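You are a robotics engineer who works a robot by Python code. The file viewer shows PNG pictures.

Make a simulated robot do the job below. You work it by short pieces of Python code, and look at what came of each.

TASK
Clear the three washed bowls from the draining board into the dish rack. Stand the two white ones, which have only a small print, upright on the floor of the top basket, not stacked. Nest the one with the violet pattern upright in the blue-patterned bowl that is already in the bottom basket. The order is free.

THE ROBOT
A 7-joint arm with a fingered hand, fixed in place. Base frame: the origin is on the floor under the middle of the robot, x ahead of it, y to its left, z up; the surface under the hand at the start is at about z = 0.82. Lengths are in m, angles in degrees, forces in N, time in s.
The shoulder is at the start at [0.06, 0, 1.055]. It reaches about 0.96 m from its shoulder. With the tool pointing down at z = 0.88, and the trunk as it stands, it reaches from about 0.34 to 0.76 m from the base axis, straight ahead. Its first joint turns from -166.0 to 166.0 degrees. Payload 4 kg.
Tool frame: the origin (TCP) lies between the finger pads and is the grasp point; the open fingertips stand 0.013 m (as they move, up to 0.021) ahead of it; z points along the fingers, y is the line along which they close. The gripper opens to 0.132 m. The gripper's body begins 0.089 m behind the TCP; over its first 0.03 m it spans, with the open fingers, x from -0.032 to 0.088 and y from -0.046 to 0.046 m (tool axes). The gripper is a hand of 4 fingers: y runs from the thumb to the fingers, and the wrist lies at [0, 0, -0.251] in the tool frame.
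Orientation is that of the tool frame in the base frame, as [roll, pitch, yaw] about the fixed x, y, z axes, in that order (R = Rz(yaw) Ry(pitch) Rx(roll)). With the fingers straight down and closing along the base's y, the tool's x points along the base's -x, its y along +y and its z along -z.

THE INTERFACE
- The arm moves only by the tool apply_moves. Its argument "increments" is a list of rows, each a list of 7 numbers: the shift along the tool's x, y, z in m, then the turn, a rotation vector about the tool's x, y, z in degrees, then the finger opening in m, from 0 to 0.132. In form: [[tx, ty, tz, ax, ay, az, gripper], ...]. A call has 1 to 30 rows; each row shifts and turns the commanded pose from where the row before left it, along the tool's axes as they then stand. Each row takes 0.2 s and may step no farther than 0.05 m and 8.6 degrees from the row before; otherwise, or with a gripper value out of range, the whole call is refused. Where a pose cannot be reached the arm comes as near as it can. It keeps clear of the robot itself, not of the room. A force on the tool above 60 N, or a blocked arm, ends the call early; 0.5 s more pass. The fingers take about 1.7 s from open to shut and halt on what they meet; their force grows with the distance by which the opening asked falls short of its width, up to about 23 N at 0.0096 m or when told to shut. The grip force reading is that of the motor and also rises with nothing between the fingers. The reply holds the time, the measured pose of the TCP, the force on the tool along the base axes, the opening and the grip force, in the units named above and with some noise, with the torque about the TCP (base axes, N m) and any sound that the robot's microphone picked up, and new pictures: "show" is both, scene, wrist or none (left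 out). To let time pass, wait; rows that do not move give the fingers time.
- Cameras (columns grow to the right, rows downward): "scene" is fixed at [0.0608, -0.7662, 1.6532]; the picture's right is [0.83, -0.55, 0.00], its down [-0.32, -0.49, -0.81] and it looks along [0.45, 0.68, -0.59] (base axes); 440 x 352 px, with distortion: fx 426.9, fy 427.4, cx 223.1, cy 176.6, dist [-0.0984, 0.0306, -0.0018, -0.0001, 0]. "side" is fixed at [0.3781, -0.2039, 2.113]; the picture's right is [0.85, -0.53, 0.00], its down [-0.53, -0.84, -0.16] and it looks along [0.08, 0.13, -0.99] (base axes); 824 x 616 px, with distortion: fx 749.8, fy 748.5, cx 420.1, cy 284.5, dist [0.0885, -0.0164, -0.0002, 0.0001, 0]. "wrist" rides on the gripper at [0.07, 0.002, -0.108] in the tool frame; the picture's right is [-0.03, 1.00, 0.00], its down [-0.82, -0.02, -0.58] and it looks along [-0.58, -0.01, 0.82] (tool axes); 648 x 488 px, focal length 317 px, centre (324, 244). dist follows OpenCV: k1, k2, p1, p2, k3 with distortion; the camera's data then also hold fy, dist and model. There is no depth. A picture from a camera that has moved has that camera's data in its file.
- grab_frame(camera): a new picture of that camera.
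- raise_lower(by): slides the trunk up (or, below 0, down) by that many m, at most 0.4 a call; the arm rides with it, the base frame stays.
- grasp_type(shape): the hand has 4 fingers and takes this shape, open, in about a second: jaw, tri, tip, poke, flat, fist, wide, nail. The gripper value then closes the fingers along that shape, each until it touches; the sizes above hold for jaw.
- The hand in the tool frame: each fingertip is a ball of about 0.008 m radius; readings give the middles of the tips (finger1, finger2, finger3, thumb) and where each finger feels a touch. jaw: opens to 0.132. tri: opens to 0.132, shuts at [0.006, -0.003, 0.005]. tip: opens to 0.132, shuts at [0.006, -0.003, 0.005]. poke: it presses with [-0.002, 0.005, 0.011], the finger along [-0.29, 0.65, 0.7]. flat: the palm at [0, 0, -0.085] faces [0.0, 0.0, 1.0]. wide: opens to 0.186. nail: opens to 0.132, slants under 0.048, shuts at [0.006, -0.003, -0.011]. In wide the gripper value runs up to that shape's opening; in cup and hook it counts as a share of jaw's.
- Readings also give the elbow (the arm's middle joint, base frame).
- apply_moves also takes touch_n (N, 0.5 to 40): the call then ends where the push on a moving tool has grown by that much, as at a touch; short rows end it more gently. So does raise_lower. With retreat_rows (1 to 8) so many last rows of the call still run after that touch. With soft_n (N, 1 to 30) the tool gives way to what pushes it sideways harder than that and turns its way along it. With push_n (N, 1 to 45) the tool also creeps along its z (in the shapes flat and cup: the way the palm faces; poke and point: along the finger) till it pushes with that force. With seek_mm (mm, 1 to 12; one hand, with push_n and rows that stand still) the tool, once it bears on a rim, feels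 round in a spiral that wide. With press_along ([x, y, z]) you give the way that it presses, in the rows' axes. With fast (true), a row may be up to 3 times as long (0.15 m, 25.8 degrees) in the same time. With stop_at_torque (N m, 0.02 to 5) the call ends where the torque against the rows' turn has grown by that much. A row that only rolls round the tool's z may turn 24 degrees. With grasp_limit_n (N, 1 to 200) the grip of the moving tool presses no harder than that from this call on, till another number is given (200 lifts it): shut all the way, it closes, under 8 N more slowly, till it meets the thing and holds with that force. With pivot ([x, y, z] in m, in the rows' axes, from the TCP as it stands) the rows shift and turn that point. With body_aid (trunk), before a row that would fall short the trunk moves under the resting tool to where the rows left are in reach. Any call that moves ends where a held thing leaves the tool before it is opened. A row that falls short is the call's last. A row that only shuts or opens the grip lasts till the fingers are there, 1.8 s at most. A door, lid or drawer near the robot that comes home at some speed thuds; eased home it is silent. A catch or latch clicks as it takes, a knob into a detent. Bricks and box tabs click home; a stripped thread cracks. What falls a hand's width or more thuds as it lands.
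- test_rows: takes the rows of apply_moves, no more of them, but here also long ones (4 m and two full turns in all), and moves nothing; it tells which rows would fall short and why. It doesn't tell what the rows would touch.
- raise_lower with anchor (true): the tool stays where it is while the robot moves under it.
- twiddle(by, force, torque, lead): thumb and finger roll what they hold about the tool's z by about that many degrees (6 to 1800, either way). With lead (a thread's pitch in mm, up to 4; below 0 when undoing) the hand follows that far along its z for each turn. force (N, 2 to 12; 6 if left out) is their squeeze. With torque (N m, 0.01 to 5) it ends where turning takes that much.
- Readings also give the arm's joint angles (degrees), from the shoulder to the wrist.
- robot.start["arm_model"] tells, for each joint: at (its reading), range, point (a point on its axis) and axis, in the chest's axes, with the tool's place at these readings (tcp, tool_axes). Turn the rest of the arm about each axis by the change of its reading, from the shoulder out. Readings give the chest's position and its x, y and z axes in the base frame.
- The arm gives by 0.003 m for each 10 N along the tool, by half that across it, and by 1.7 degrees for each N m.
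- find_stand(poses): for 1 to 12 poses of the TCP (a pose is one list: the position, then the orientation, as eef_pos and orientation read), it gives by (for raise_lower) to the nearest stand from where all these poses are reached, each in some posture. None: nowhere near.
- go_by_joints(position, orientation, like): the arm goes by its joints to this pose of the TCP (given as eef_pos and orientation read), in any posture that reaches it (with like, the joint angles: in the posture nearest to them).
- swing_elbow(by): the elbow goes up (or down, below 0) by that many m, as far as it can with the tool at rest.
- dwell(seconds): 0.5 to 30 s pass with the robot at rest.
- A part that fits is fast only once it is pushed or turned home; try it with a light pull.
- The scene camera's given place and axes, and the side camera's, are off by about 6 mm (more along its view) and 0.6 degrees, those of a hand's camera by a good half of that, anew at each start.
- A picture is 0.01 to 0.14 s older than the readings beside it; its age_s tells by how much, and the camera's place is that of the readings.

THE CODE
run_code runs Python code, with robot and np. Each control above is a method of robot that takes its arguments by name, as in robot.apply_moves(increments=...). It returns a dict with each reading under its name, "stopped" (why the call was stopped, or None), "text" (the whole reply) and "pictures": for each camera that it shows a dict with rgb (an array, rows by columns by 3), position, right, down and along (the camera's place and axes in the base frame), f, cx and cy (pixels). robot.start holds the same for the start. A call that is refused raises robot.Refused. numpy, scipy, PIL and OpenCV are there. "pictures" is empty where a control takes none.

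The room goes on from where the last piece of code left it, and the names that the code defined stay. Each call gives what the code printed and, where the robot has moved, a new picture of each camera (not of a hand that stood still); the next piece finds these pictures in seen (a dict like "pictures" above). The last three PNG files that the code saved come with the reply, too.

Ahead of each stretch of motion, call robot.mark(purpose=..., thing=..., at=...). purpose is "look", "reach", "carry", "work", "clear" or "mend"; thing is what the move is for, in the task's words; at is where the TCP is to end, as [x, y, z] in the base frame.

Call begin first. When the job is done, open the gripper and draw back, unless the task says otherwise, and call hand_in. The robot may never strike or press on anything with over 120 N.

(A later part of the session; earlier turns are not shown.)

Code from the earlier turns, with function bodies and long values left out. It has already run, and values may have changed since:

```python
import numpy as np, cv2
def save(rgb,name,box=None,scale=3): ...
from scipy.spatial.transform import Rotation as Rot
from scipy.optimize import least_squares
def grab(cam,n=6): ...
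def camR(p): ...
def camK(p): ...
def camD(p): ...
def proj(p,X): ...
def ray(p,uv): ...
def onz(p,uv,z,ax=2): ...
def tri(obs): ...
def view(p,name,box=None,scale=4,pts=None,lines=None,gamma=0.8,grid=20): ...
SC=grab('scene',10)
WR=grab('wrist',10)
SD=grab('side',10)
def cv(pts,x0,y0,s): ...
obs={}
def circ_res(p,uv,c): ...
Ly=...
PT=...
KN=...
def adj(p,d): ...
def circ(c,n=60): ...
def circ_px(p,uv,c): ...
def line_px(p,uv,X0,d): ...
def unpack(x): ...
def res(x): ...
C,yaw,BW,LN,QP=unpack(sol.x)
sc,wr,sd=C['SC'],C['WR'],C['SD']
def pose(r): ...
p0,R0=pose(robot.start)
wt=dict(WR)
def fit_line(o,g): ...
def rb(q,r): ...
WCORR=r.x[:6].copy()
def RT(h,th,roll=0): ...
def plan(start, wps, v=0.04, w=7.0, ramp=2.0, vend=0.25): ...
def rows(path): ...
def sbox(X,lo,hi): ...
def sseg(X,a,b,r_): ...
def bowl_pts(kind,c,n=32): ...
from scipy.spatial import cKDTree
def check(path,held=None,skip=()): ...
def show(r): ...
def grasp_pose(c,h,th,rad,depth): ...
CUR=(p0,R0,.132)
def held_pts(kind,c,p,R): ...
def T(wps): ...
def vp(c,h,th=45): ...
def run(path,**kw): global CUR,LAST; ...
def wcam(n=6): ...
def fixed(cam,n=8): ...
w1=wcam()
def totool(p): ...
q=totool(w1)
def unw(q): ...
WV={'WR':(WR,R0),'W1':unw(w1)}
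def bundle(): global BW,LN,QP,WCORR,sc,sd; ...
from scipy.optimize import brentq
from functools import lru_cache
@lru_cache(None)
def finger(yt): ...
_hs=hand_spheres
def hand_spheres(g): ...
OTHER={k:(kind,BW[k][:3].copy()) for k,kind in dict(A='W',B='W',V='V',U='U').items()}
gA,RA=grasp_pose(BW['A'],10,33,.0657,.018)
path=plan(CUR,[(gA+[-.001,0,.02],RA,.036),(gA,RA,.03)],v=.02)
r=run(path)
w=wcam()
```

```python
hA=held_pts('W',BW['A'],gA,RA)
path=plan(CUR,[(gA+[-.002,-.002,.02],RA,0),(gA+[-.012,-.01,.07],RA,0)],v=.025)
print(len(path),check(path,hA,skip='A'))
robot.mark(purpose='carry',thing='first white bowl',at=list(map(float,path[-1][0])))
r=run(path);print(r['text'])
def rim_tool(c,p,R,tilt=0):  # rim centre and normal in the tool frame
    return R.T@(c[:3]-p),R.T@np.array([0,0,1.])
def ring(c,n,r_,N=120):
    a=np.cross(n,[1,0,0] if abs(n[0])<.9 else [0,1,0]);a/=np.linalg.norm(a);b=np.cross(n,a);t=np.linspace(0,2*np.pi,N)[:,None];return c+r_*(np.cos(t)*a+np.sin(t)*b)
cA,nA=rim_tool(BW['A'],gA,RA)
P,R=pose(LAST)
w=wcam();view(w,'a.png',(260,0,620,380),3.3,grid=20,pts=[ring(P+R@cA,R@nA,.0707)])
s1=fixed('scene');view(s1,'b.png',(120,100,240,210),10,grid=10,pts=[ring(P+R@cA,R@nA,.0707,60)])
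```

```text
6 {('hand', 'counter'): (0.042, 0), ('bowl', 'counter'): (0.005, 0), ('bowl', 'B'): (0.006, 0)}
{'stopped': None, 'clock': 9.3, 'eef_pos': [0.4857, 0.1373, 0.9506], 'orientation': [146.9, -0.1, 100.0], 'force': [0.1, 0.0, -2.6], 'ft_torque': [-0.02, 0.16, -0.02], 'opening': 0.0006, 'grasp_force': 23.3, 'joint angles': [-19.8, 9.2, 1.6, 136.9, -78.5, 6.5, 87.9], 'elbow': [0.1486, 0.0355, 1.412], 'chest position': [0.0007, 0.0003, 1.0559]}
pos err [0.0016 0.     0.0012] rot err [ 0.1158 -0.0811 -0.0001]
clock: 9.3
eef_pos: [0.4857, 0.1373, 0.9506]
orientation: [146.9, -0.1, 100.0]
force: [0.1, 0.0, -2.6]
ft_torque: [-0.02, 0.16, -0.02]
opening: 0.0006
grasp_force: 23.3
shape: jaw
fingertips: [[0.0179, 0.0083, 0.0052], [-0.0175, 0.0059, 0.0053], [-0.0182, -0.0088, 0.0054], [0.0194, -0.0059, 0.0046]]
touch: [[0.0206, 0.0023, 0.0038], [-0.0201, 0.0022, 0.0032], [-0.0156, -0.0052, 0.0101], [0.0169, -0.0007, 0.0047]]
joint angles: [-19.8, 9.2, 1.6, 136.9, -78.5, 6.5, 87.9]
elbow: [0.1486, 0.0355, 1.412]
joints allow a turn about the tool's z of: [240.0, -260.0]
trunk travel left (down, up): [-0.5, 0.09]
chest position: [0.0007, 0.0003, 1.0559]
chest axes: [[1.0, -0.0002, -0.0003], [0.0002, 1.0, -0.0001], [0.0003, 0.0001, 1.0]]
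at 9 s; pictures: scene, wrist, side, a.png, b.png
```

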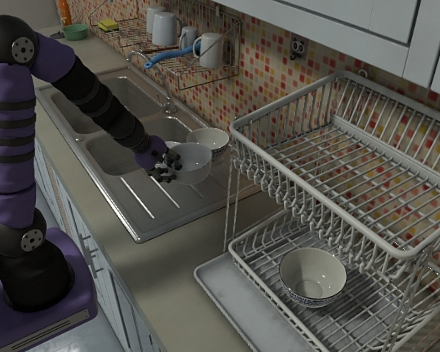

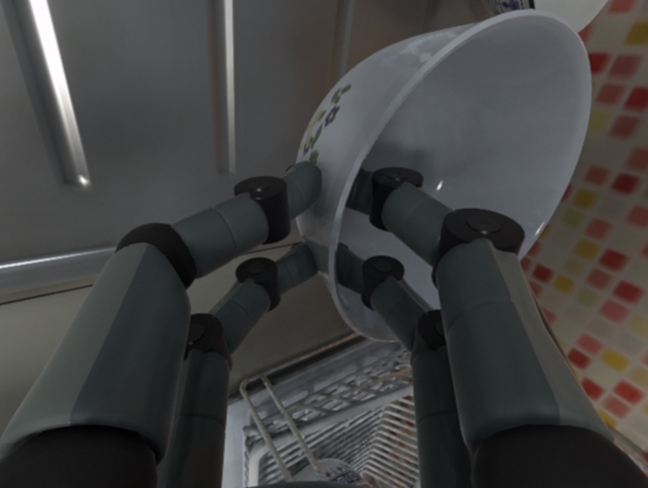

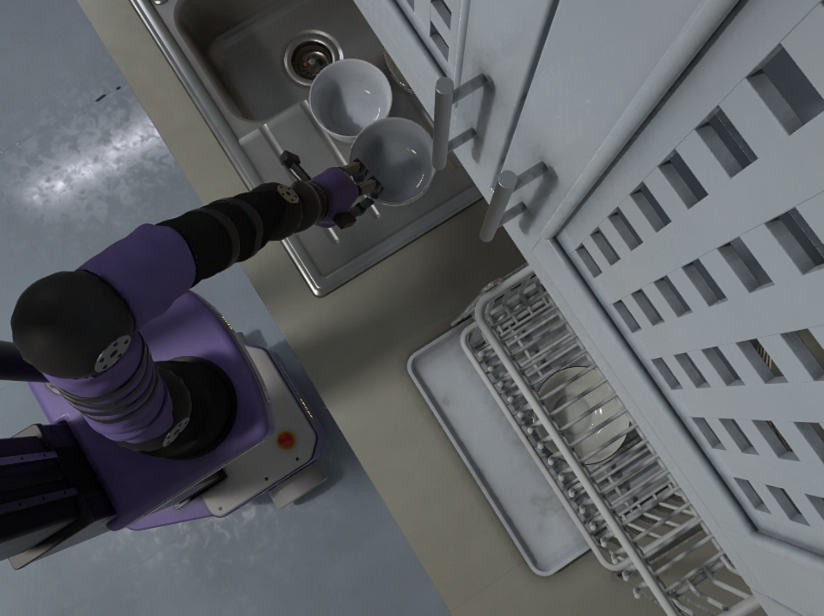

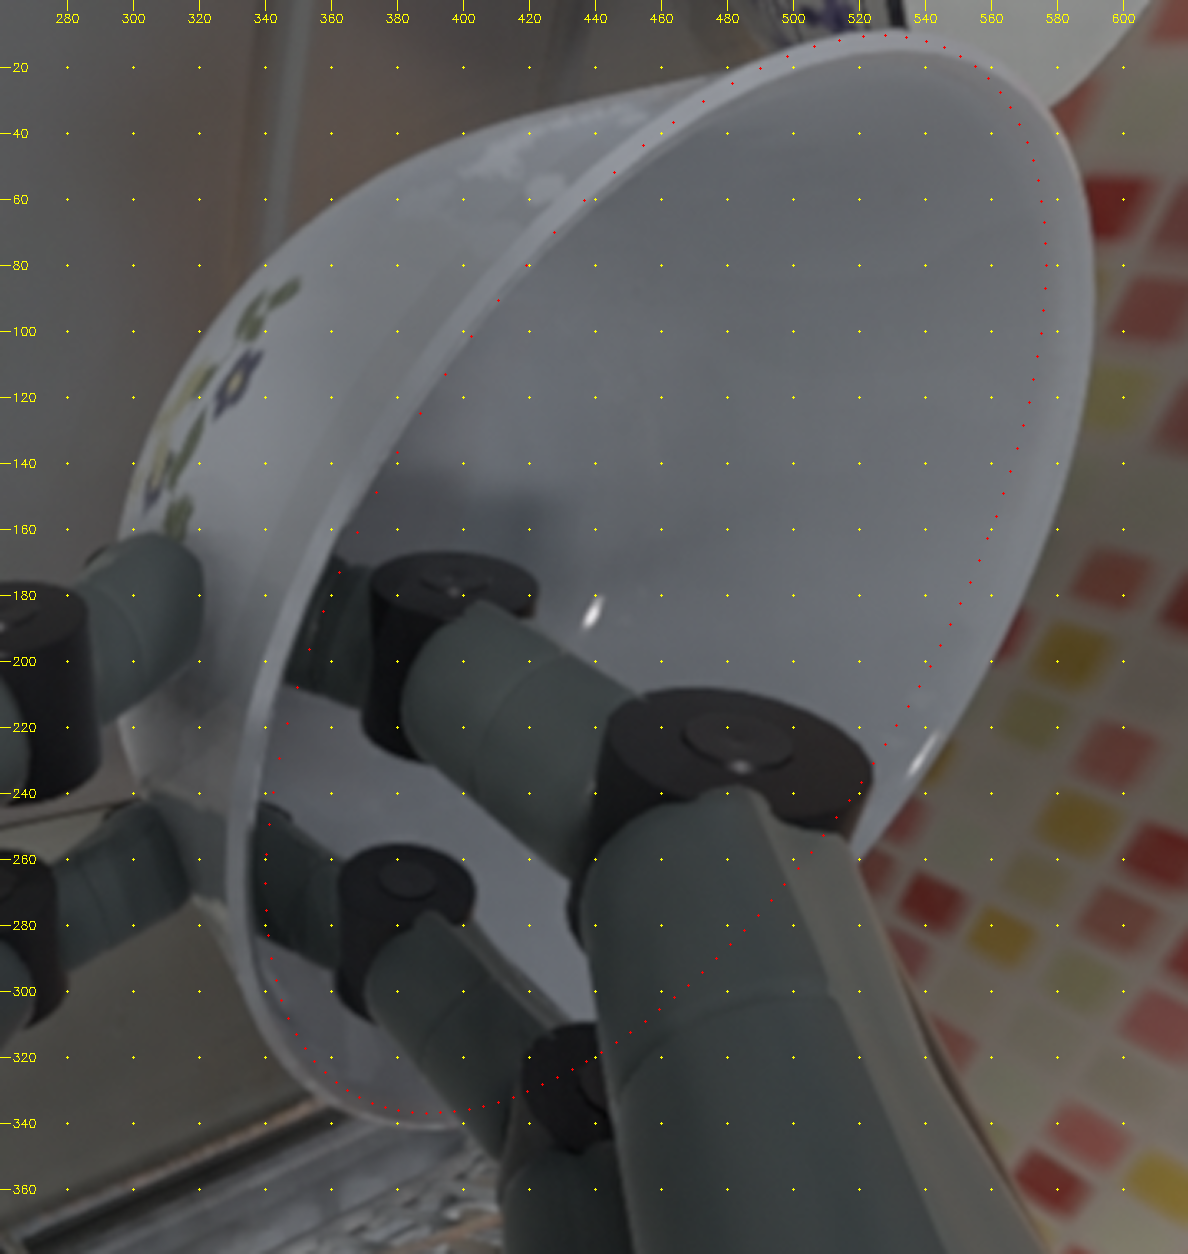

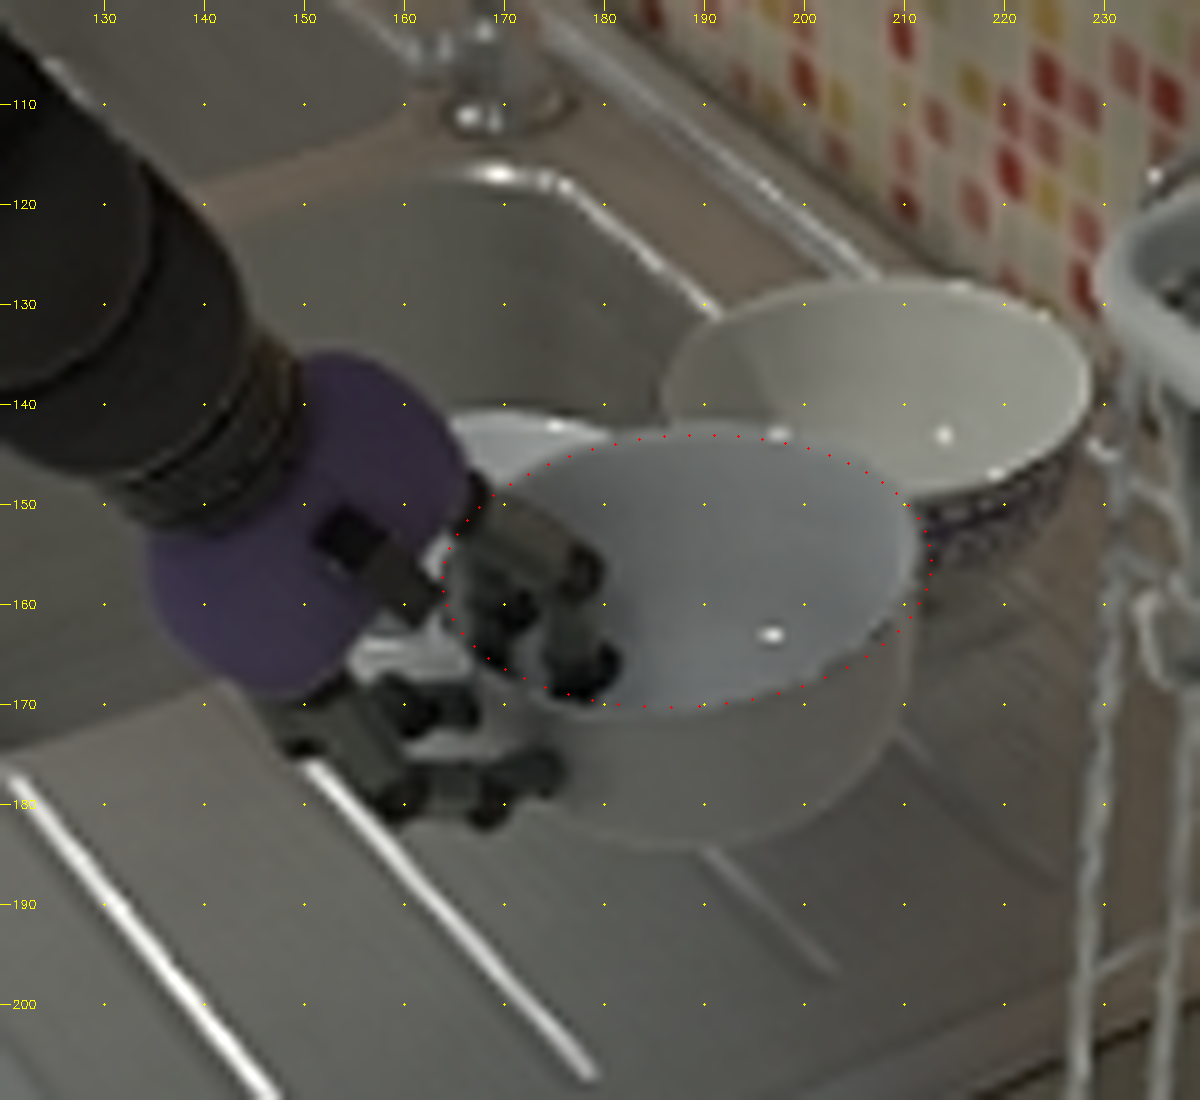

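```python
def fit_rim(cams,c0,n0,r_):
    def f(v):
        c=v[:3];n=Rot.from_rotvec([v[3],v[4],0]).as_matrix()@n0;out=[]
        for p,uv in cams:
            U=proj(p,ring(c,n,r_,1500));d,i=cKDTree(U).query(uv);i=np.clip(i,0,1498);t=U[i+1]-U[i];t/=np.linalg.norm(t,axis=1)[:,None];e=uv-U[i];out.append(e[:,0]*t[:,1]-e[:,1]*t[:,0])
        return np.concatenate(out)
    s=least_squares(f,np.r_[c0,0,0],x_scale=[.01]*3+[.1]*2,diff_step=None,loss='soft_l1');n=Rot.from_rotvec([s.x[3],s.x[4],0]).as_matrix()@n0
    print('rim centre',s.x[:3],'normal',n,'tilt',np.degrees(np.arccos(n[2])).round(1),'rms',np.std(s.fun).round(2));return s.x[:3],n
uvA=cv([(890,30),(780,50),(690,90),(560,200),(430,345),(330,510),(260,660),(228,820),(232,950),(275,1060),(340,1115),(420,1130),(865,850),(960,730),(1030,590),(1080,430),(1095,290),(1080,170),(1030,80),(960,42)],260,0,3.3)
c,n=fit_rim([(w,uvA)],P+R@cA,R@nA,.0707)
cA2,nA2=R.T@(c-P),R.T@n;print(cA,nA,cA2,nA2,'level at lean',np.degrees(np.arctan2(nA2[1],-nA2[2])))
def held_from(kind,c,n):
    M=Rot.align_vectors([n],[[0,0,1.]])[0].as_matrix();return c+bowl_pts(kind,[0,0,0])@M.T
hA=held_from('W',cA2,nA2)
def at(c,h,th,ct,g=0): R=RT(h,th);return np.array(c,float)-R@ct,R,g
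for hp,th,xc in((-10,30,.655),(-5,30,.655),(-5,31,.655)):
    gP,RP,_=at([xc,-.432,1.228],hp,th,cA2)
    wps=[(np.array([.42,.10,1.17]),RT(5,33),0),(np.array([.395,-.04,1.315]),RT(0,33),0),(np.array([.43,-.28,1.32]),RT(hp,33),0),(gP+[-.09,.015,.098],RT(hp,33),0),(gP+[-.03,0,.055],RT(hp,32),0),(gP+[-.003,0,.022],RP,0),(gP,RP,0)]
    pth=plan(CUR,wps);print(gP,len(pth),check(pth,hA,skip='A'))
    print(check([(gP,RP,.03)]*2))
    print(robot.test_rows(increments=rows(pth))['text'])
```

```text
rim centre [0.546  0.1483 0.9728] normal [-0.0781 -0.0045  0.9969] tilt 4.5 rms 0.83
[-0.      0.0649  0.0207] [ 0.      0.5446 -0.8387] [0.0003 0.0635 0.0149] [ 0.0109  0.4793 -0.8776] level at lean 28.643527999272596
[ 0.5934 -0.4215  1.2091] 28 {('bowl', 'B'): (0.038, 0), ('bowl', 'legL'): (0.026, 14), ('bowl', 'topfront'): (0.03, 21), ('bowl', 'topL'): (0.039, 14), ('hand', 'cupboard'): (0.008, 25), ('hand', 'topfront'): (0.022, 26), ('bowl', 'topfloor'): (-0.001, 26), ('hand', 'hooks'): (0.04, 26), ('hand', 'topfloor'): (0.038, 26)}
{('hand', 'cupboard'): (0.014, 0), ('hand', 'topfront'): (0.018, 0), ('hand', 'hooks'): (0.034, 0), ('hand', 'topfloor'): (0.033, 0)}
every row is in reach
fingertips at the last pose, as now bent (base frame): [[0.607, -0.406, 1.208], [0.599, -0.441, 1.207], [0.587, -0.439, 1.2], [0.595, -0.402, 1.202]]
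[ 0.5928 -0.4269  1.2091] 28 {('bowl', 'B'): (0.038, 0), ('bowl', 'legL'): (0.026, 13), ('bowl', 'topfront'): (0.03, 21), ('bowl', 'topL'): (0.039, 14), ('hand', 'cupboard'): (0.01, 25), ('hand', 'topfront'): (0.023, 26), ('bowl', 'topfloor'): (-0.001, 26), ('hand', 'hooks'): (0.041, 26), ('hand', 'topfloor'): (0.038, 26)}
{('hand', 'cupboard'): (0.016, 0), ('hand', 'topfront'): (0.018, 0), ('hand', 'hooks'): (0.034, 0), ('hand', 'topfloor'): (0.033, 0)}
every row is in reach
fingertips at the last pose, as now bent (base frame): [[0.605, -0.41, 1.208], [0.6, -0.446, 1.207], [0.588, -0.445, 1.2], [0.592, -0.408, 1.202]]
[ 0.5931 -0.4269  1.208 ] 28 {('bowl', 'B'): (0.038, 0), ('bowl', 'legL'): (0.026, 13), ('bowl', 'topfront'): (0.03, 21), ('bowl', 'topL'): (0.039, 14), ('hand', 'cupboard'): (0.013, 24), ('hand', 'topfront'): (0.022, 26), ('bowl', 'topfloor'): (-0.001, 26), ('hand', 'hooks'): (0.039, 26), ('hand', 'topfloor'): (0.037, 26)}
{('hand', 'cupboard'): (0.02, 0), ('hand', 'topfront'): (0.017, 0), ('hand', 'hooks'): (0.033, 0), ('hand', 'topfloor'): (0.032, 0)}
every row is in reach
fingertips at the last pose, as now bent (base frame): [[0.605, -0.41, 1.207], [0.6, -0.446, 1.206], [0.588, -0.445, 1.199], [0.593, -0.408, 1.201]]
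at 9 s; pictures: scene, wrist, side
```

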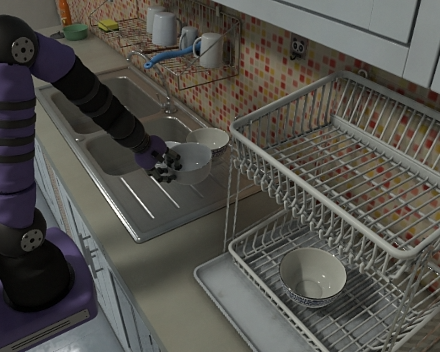

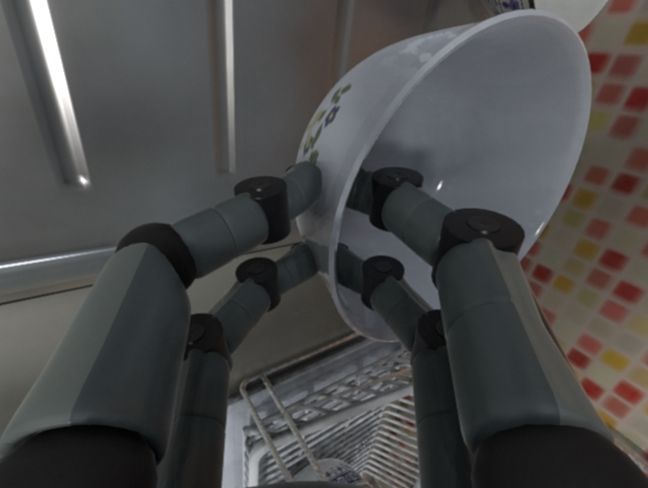

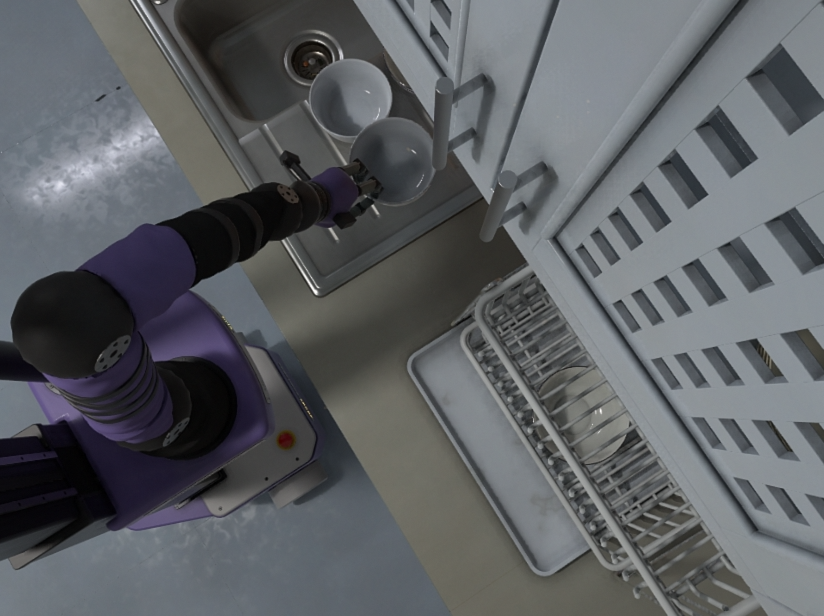

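```python
hp=-6
gP,RP,_=at([.650,-.432,1.228],hp,31,cA2)
wps=[(np.array([.425,.10,1.17]),RT(5,33),0),(np.array([.40,-.04,1.312]),RT(0,33),0),(np.array([.44,-.29,1.315]),RT(hp,33),0),(gP+[-.085,.006,.095],RT(hp,33),0)]
path=plan(CUR,wps,v=.038);print(gP,len(path),check(path,hA,skip='A'))
robot.mark(purpose='carry',thing='first white bowl',at=list(map(float,gP)))
r=run(path)
P,R=pose(LAST)
w=wcam();view(w,'a.png',None,2,grid=20,pts=[ring(P+R@cA2,R@nA2,.0707)],lines=[np.c_[np.full(20,.4908),np.linspace(-.56,-.15,20),np.full(20,1.22)],np.c_[np.full(20,.5955),np.linspace(-.56,-.15,20),np.full(20,1.144)],np.c_[np.linspace(.52,.77,20),np.full(20,-.432),np.full(20,1.15)]])
s1=fixed('scene');view(s1,'b.png',(220,0,440,280),4.5,grid=20,pts=[ring(P+R@cA2,R@nA2,.0707,60)])
```

```text
[ 0.5882 -0.4259  1.208 ] 25 {('bowl', 'B'): (0.037, 0), ('bowl', 'legL'): (0.021, 14), ('bowl', 'topfront'): (0.026, 21), ('bowl', 'topL'): (0.033, 14), ('hand', 'cupboard'): (0.047, 23)}
{'stopped': None, 'clock': 14.6, 'eef_pos': [0.5054, -0.4187, 1.3037], 'orientation': [147.0, -0.1, 84.0], 'force': [0.5, 0.4, -2.2], 'ft_torque': [0.02, 0.18, -0.01], 'opening': 0.0007, 'grasp_force': 23.0, 'joint angles': [34.0, 34.4, -49.7, 38.6, 56.6, 95.8, -52.1], 'elbow': [0.233, -0.1532, 1.3484], 'chest position': [0.0007, 0.0003, 1.056]}
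pos err [0.0022 0.0012 0.0007] rot err [ 0.0995 -0.0105 -0.    ]
at 15 s; pictures: scene, wrist, side, a.png, b.png
```

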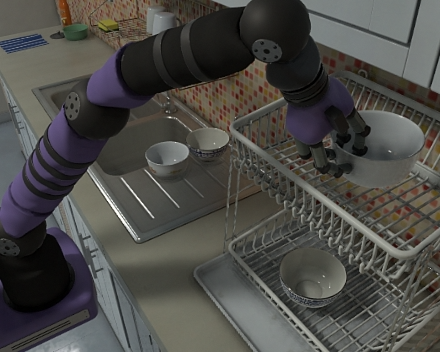

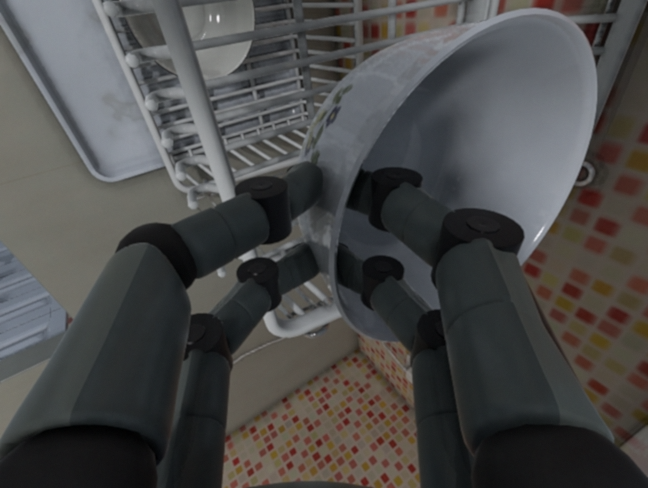

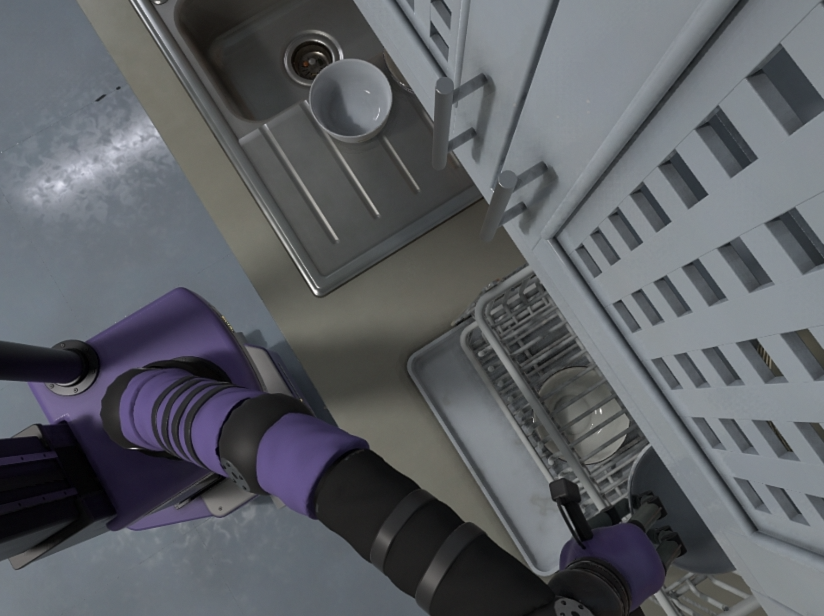

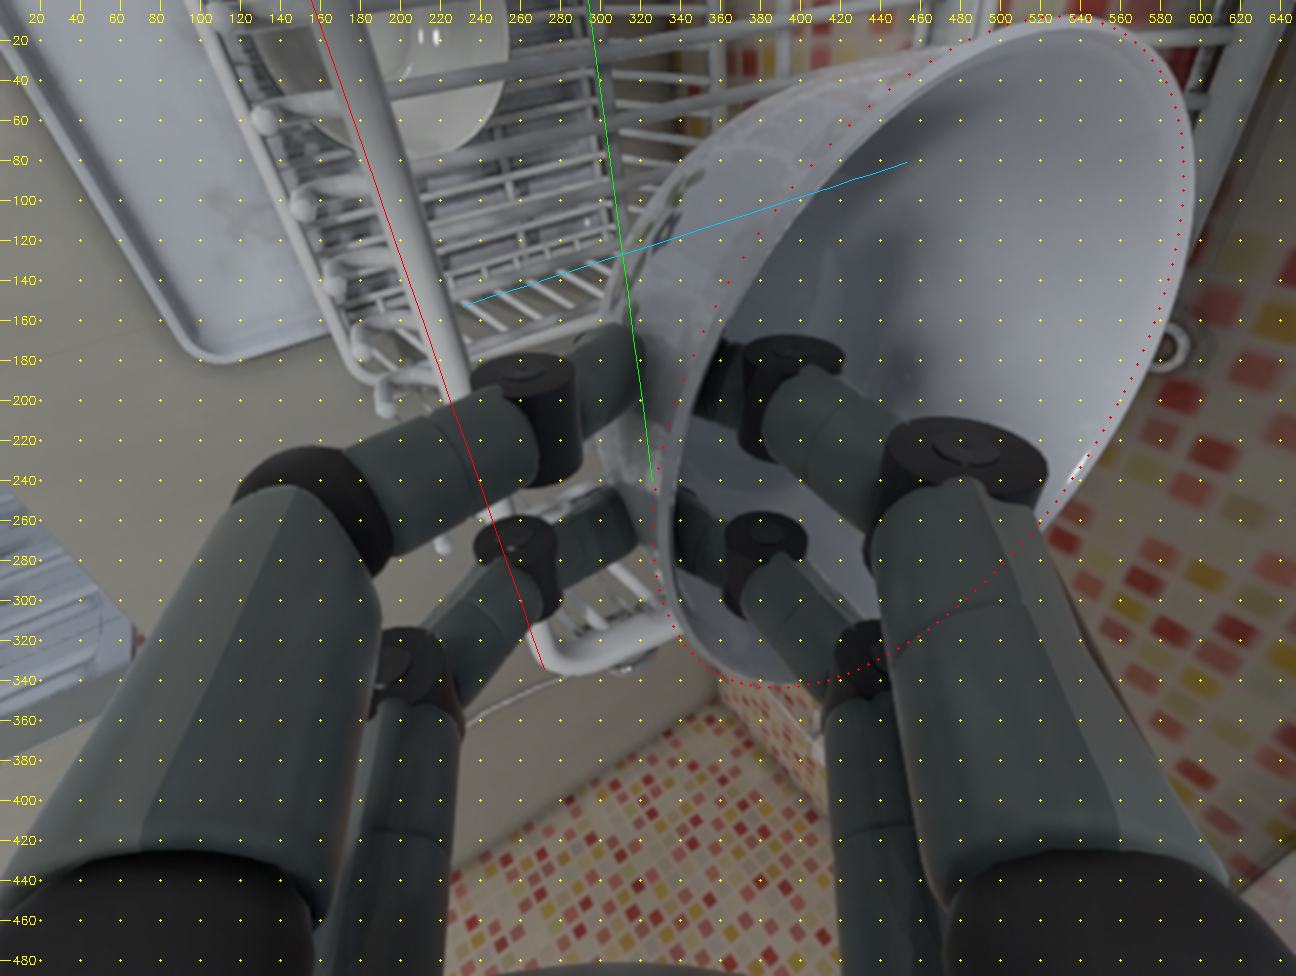

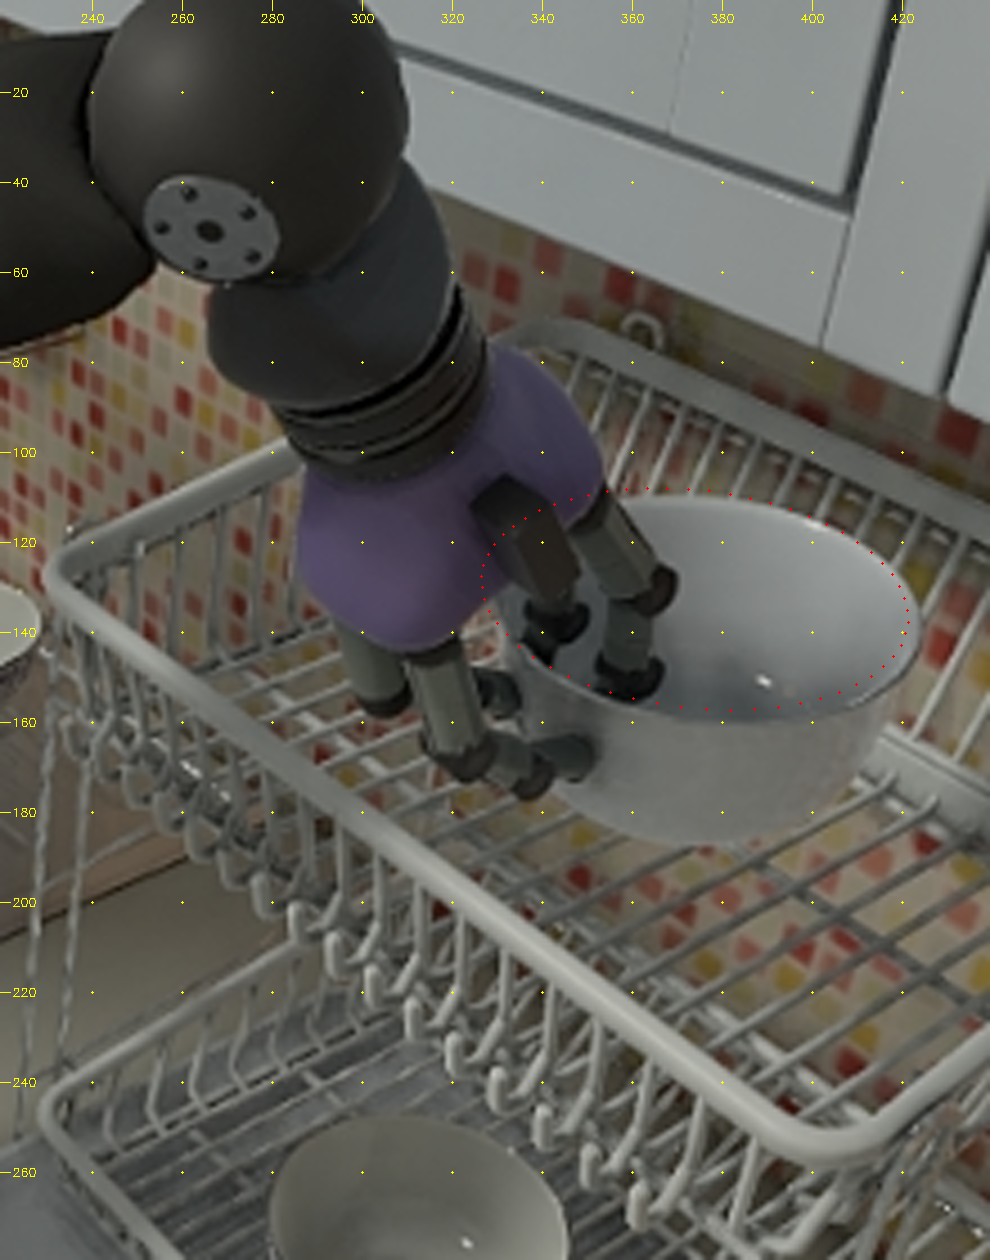

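```python
view(w,'a.png',(90,0,380,290),4.3,grid=10,gamma=1.0)
print(onz(w,cv([(335,20),(390,180),(455,385)],0,0,2),1.22))
uv=cv([(1075,22),(1130,35),(1175,90),(1195,190),(1180,290),(1130,410),(1060,505),(790,684),(720,665),(675,620),(657,550),(665,450),(720,320),(800,200),(880,110),(970,48)],0,0,2)
c,n=fit_rim([(w,uv)],P+R@cA2,R@nA2,.0707);cA3,nA3=R.T@(c-P),R.T@n;print(cA3,nA3,'level at lean',np.degrees(np.arctan2(nA3[1],-nA3[2])))
```

```text
[[ 0.494  -0.3428  1.22  ]
 [ 0.4943 -0.3732  1.22  ]
 [ 0.4934 -0.4275  1.22  ]]
rim centre [ 0.568  -0.4258  1.3262] normal [-0.0984  0.0106  0.9951] tilt 5.7 rms 1.28
[-0.0005  0.0651  0.0154] [ 0.002   0.4589 -0.8885] level at lean 27.318515217212454
at 15 s; pictures: a.png
```

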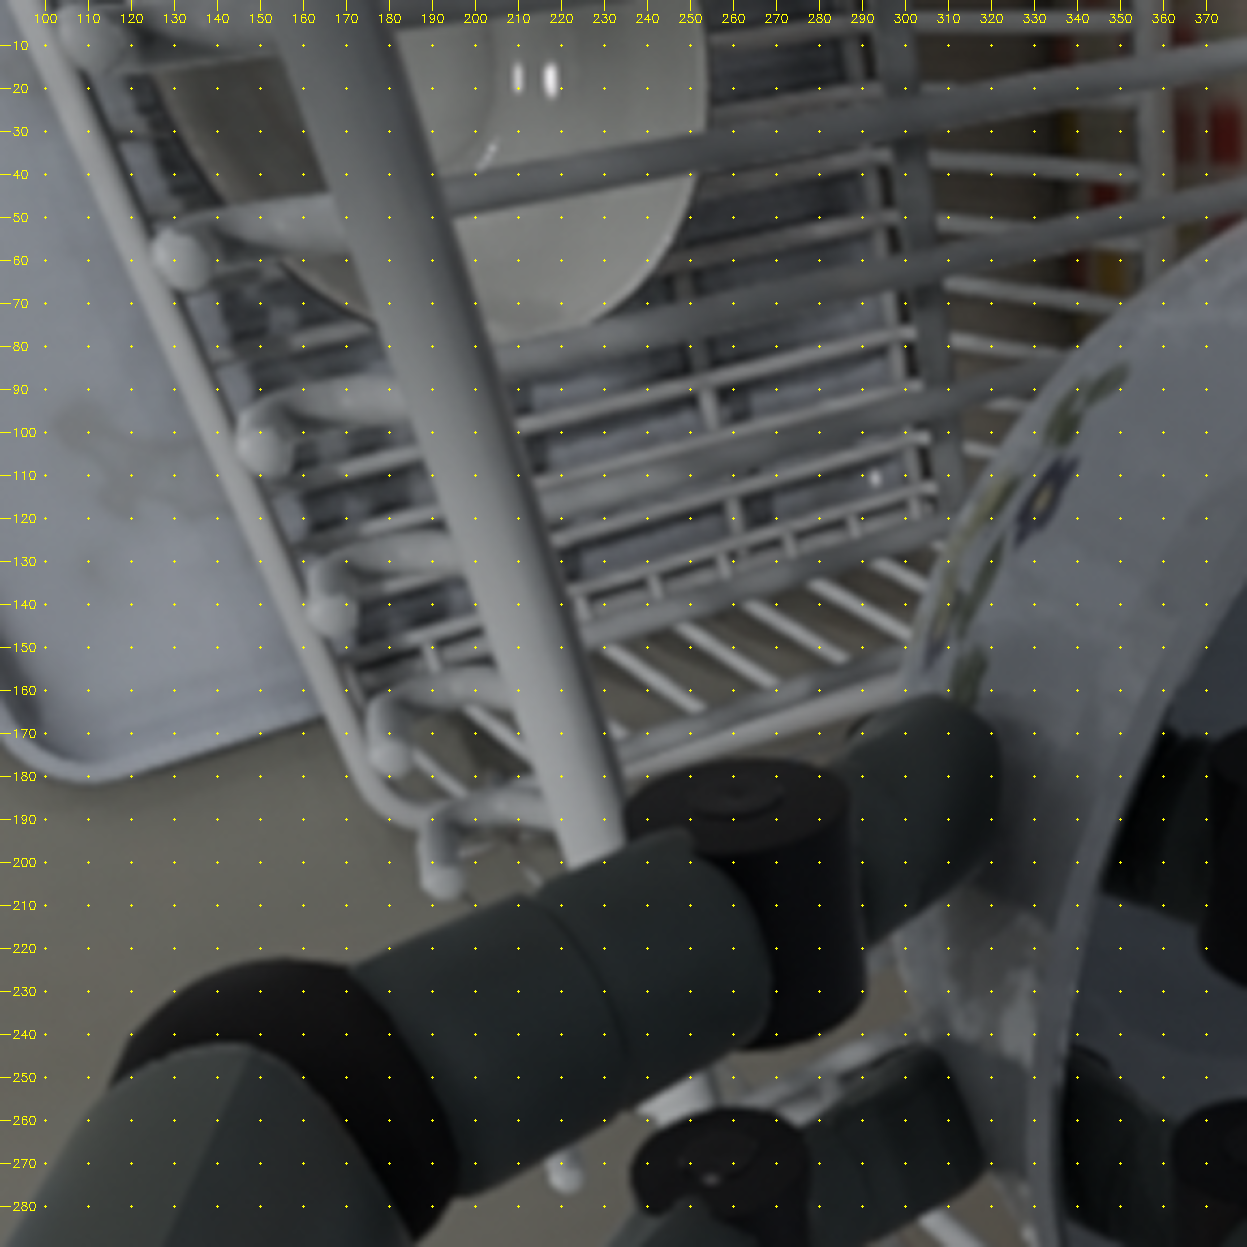

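```python
hA=held_from('W',cA3,nA3)
gP,RP,_=at([.650,-.433,1.228],hp,30,cA3)
path=plan(CUR,[(gP+[-.03,0,.052],RT(hp,32),0),(gP+[-.004,0,.024],RT(hp,30.5),0),(gP+[0,0,.009],RP,0)],v=.025);print(gP,len(path),check(path,hA,skip='A'))
robot.mark(purpose='carry',thing='first white bowl',at=list(map(float,gP)))
r=run(path)
path=[CUR]+[(CUR[0]+[0,0,-.003*i],RP,0) for i in range(1,8)]
r=run(path,touch_n=2.0)
P,R=pose(LAST)
w=wcam();view(w,'a.png',None,2,grid=20,pts=[ring(P+R@cA3,R@nA3,.0707)])
s1=fixed('scene');view(s1,'b.png',(220,0,440,280),4.5,grid=20,pts=[ring(P+R@cA3,R@nA3,.0707,60)])
```

```text
[ 0.5863 -0.4258  1.2088] 8 {('hand', 'cupboard'): (0.015, 5), ('bowl', 'topfront'): (0.037, 0), ('hand', 'topfront'): (0.018, 6), ('bowl', 'topfloor'): (0.007, 6), ('hand', 'hooks'): (0.043, 6), ('hand', 'topfloor'): (0.047, 6)}
{'stopped': None, 'clock': 16.3, 'eef_pos': [0.5882, -0.4257, 1.2169], 'orientation': [149.9, -0.2, 84.1], 'force': [0.3, 0.1, -2.4], 'ft_torque': [0.02, 0.18, -0.01], 'opening': 0.0007, 'grasp_force': 22.7, 'joint angles': [31.5, 44.5, -47.0, 34.8, 55.9, 88.7, -48.0], 'elbow': [0.2834, -0.1679, 1.3014], 'chest position': [0.0008, 0.0002, 1.056]}
pos err [ 0.0019  0.0001 -0.0009] rot err [ 0.1886 -0.1202  0.0998]
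{'stopped': "stopped in row 5: the force on the tool changed by as much as was asked; the commanded pose now lies on the row's line, as far along as the tool got", 'clock': 17.8, 'eef_pos': [0.5876, -0.4256, 1.2083], 'orientation': [149.9, -0.2, 84.1], 'force': [-0.5, 0.1, -2.4], 'ft_torque': [0.0, 0.16, 0.01], 'opening': 0.0007, 'grasp_force': 23.2, 'joint angles': [29.9, 43.6, -47.1, 38.6, 55.2, 86.8, -49.7], 'elbow': [0.2818, -0.1583, 1.3082], 'chest position': [0.0007, 0.0001, 1.0559]}
clock: 17.8
eef_pos: [0.5876, -0.4256, 1.2083]
orientation: [149.9, -0.2, 84.1]
force: [-0.5, 0.1, -2.4]
ft_torque: [0.0, 0.16, 0.01]
opening: 0.0007
grasp_force: 23.2
shape: jaw
fingertips: [[0.0181, 0.007, 0.0046], [-0.0184, 0.0061, 0.004], [-0.0182, -0.0088, 0.0054], [0.0191, -0.0048, 0.0035]]
touch: [[0.0201, 0.0028, 0.0035], [-0.0195, 0.0024, 0.0028], [-0.016, -0.0041, 0.0084], [0.0176, -0.0011, 0.0049]]
joint angles: [29.9, 43.6, -47.1, 38.6, 55.2, 86.8, -49.7]
elbow: [0.2818, -0.1583, 1.3082]
joints allow a turn about the tool's z of: [220.0, -130.0]
trunk travel left (down, up): [-0.5, 0.09]
chest position: [0.0007, 0.0001, 1.0559]
chest axes: [[1.0, -0.0002, -0.0003], [0.0002, 1.0, 0.0001], [0.0003, -0.0001, 1.0]]
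stopped in row 5: the force on the tool changed by as much as was asked; the commanded pose now lies on the row's line, as far along as the tool got
pos err [0.0013 0.0002 0.0115] rot err [ 0.1886 -0.1202  0.0998]
at 18 s; pictures: scene, wrist, side, a.png, b.png
```

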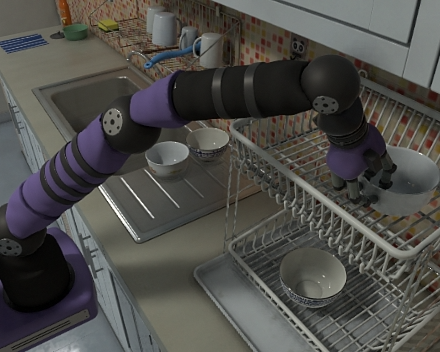

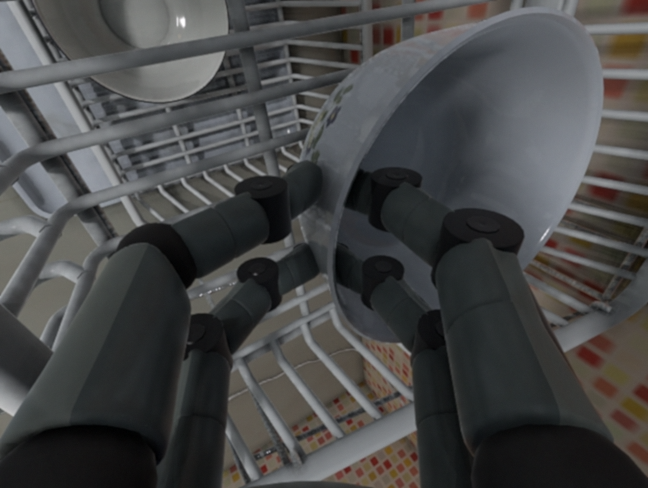

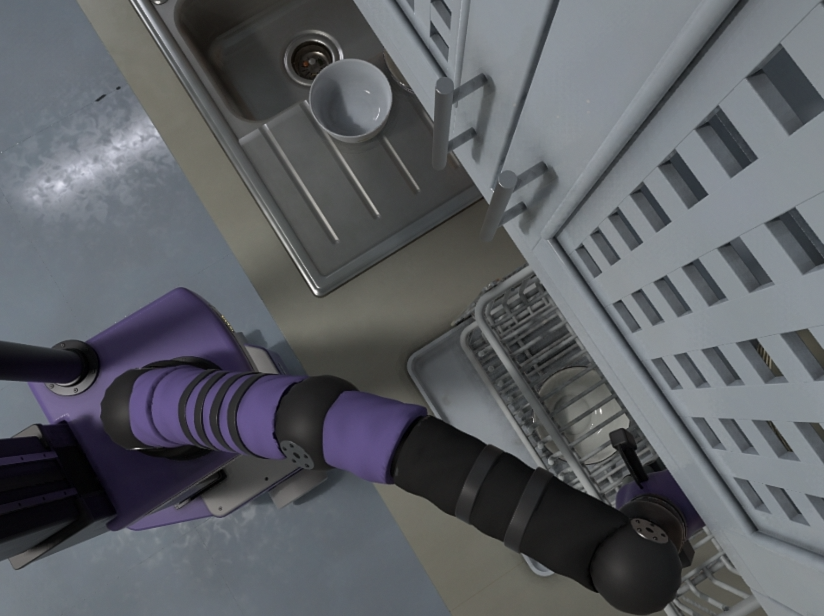

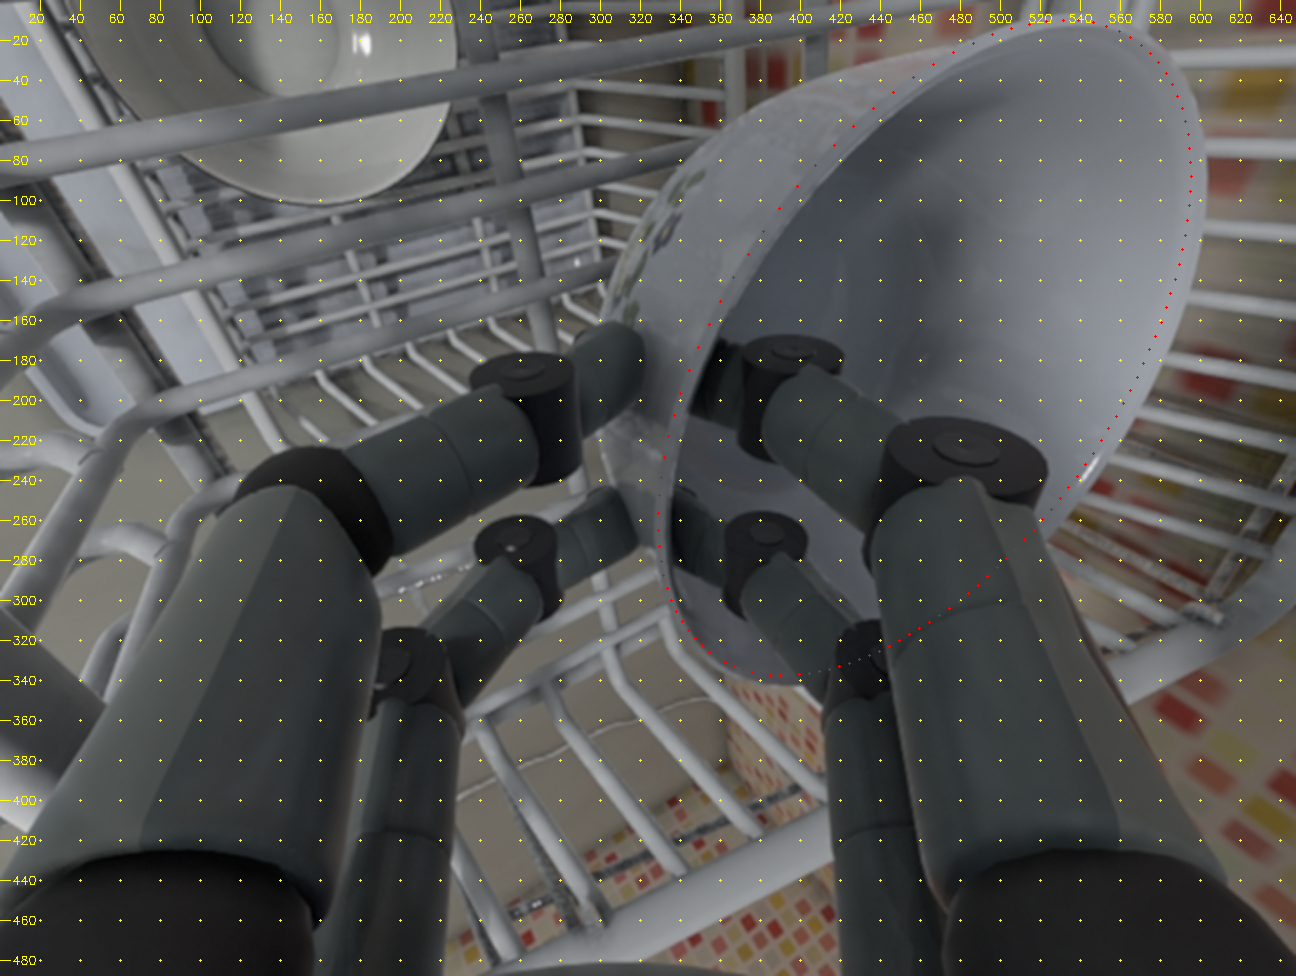

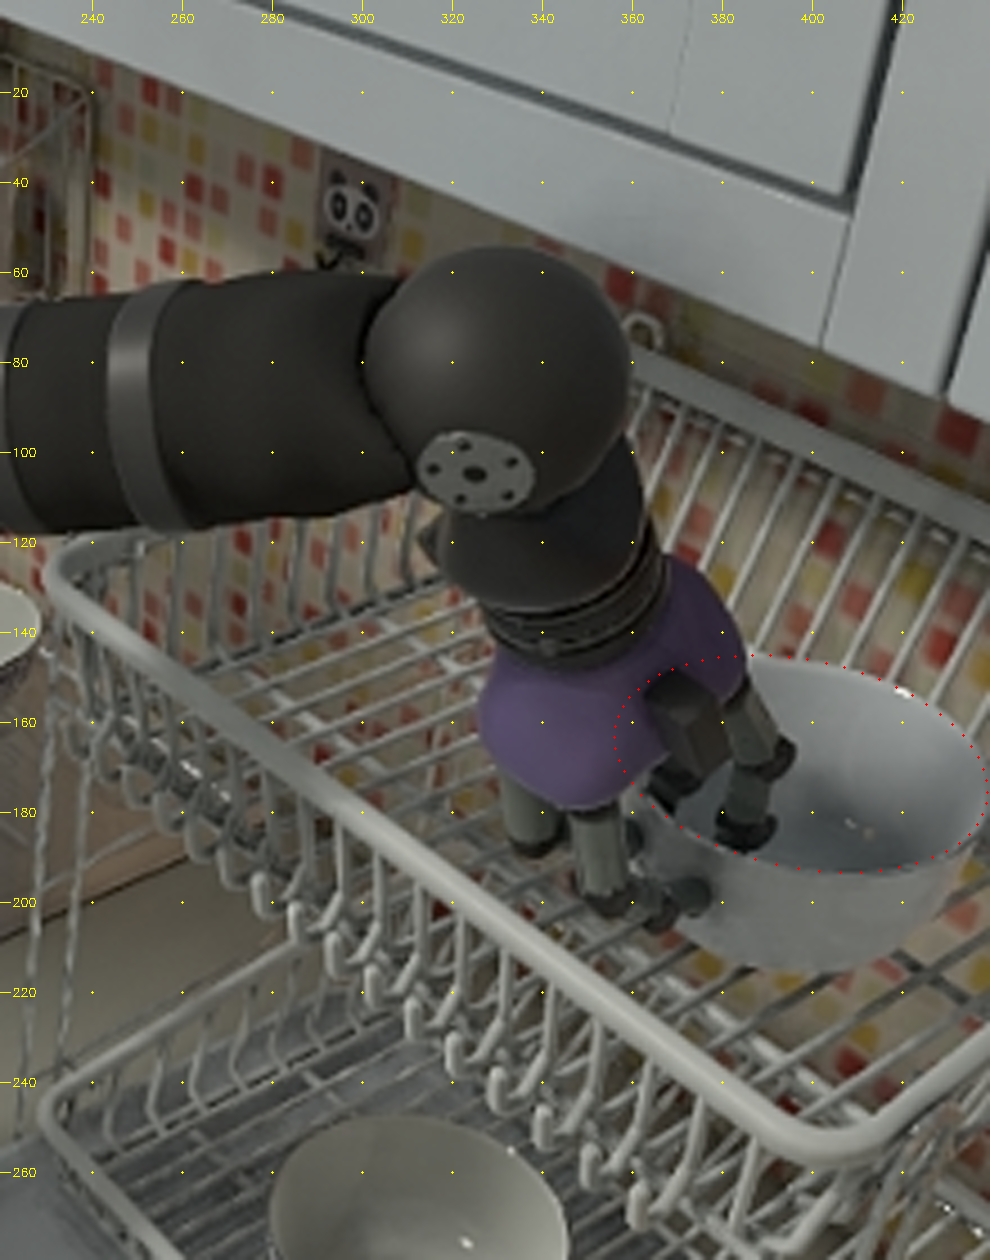

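```python
P,R=pose(LAST)
cAf=P+R@cA3; OTHER['A']=('W',np.array([cAf[0]+.004,cAf[1],1.228]));print(OTHER['A'])
p=CUR[0]
pre=[CUR,(p,CUR[1],.032)]
path=plan(pre[-1],[(p+[-.004,0,.022],RT(hp,31),.034),(p+[-.035,.005,.055],RT(hp,32),.036),(p+[-.10,.03,.085],RT(hp,32),.036)],v=.03)
print(len(path),check(path))
robot.mark(purpose='clear',thing='first white bowl',at=list(map(float,path[-1][0])))
r=run([CUR]+path)
w=wcam();view(w,'a.png',None,2,grid=20,pts=[circ(np.r_[OTHER['A'][1],.0707],120),circ(BW['U'],120)])
s1=fixed('scene');view(s1,'b.png',(300,100,440,240),8,grid=10,pts=[circ(np.r_[OTHER['A'][1],.0707])])
view(s1,'c.png',(130,110,250,220),8,grid=10,pts=[circ(BW[k]) for k in 'BV'])
```

```text
('W', array([ 0.6553, -0.4327,  1.228 ]))
8 {('hand', 'cupboard'): (0.017, 1), ('hand', 'topfront'): (0.009, 1), ('hand', 'hooks'): (0.031, 0), ('hand', 'topfloor'): (0.035, 0), ('hand', 'A'): (0.013, 0)}
{'stopped': None, 'clock': 20.9, 'eef_pos': [0.4884, -0.395, 1.2938], 'orientation': [148.1, 0.0, 84.1], 'force': [-0.2, 0.2, 0.6], 'ft_torque': [0.0, 0.01, -0.01], 'opening': 0.0368, 'grasp_force': 0.1, 'joint angles': [26.8, 27.1, -48.6, 52.1, 48.0, 90.3, -55.0], 'elbow': [0.2168, -0.1124, 1.3752], 'chest position': [0.0007, 0.0002, 1.056]}
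pos err [0.0008 0.0006 0.0005] rot err [0.0104 0.0995 0.1   ]
at 21 s; pictures: scene, wrist, side, a.png, b.png, c.png
```

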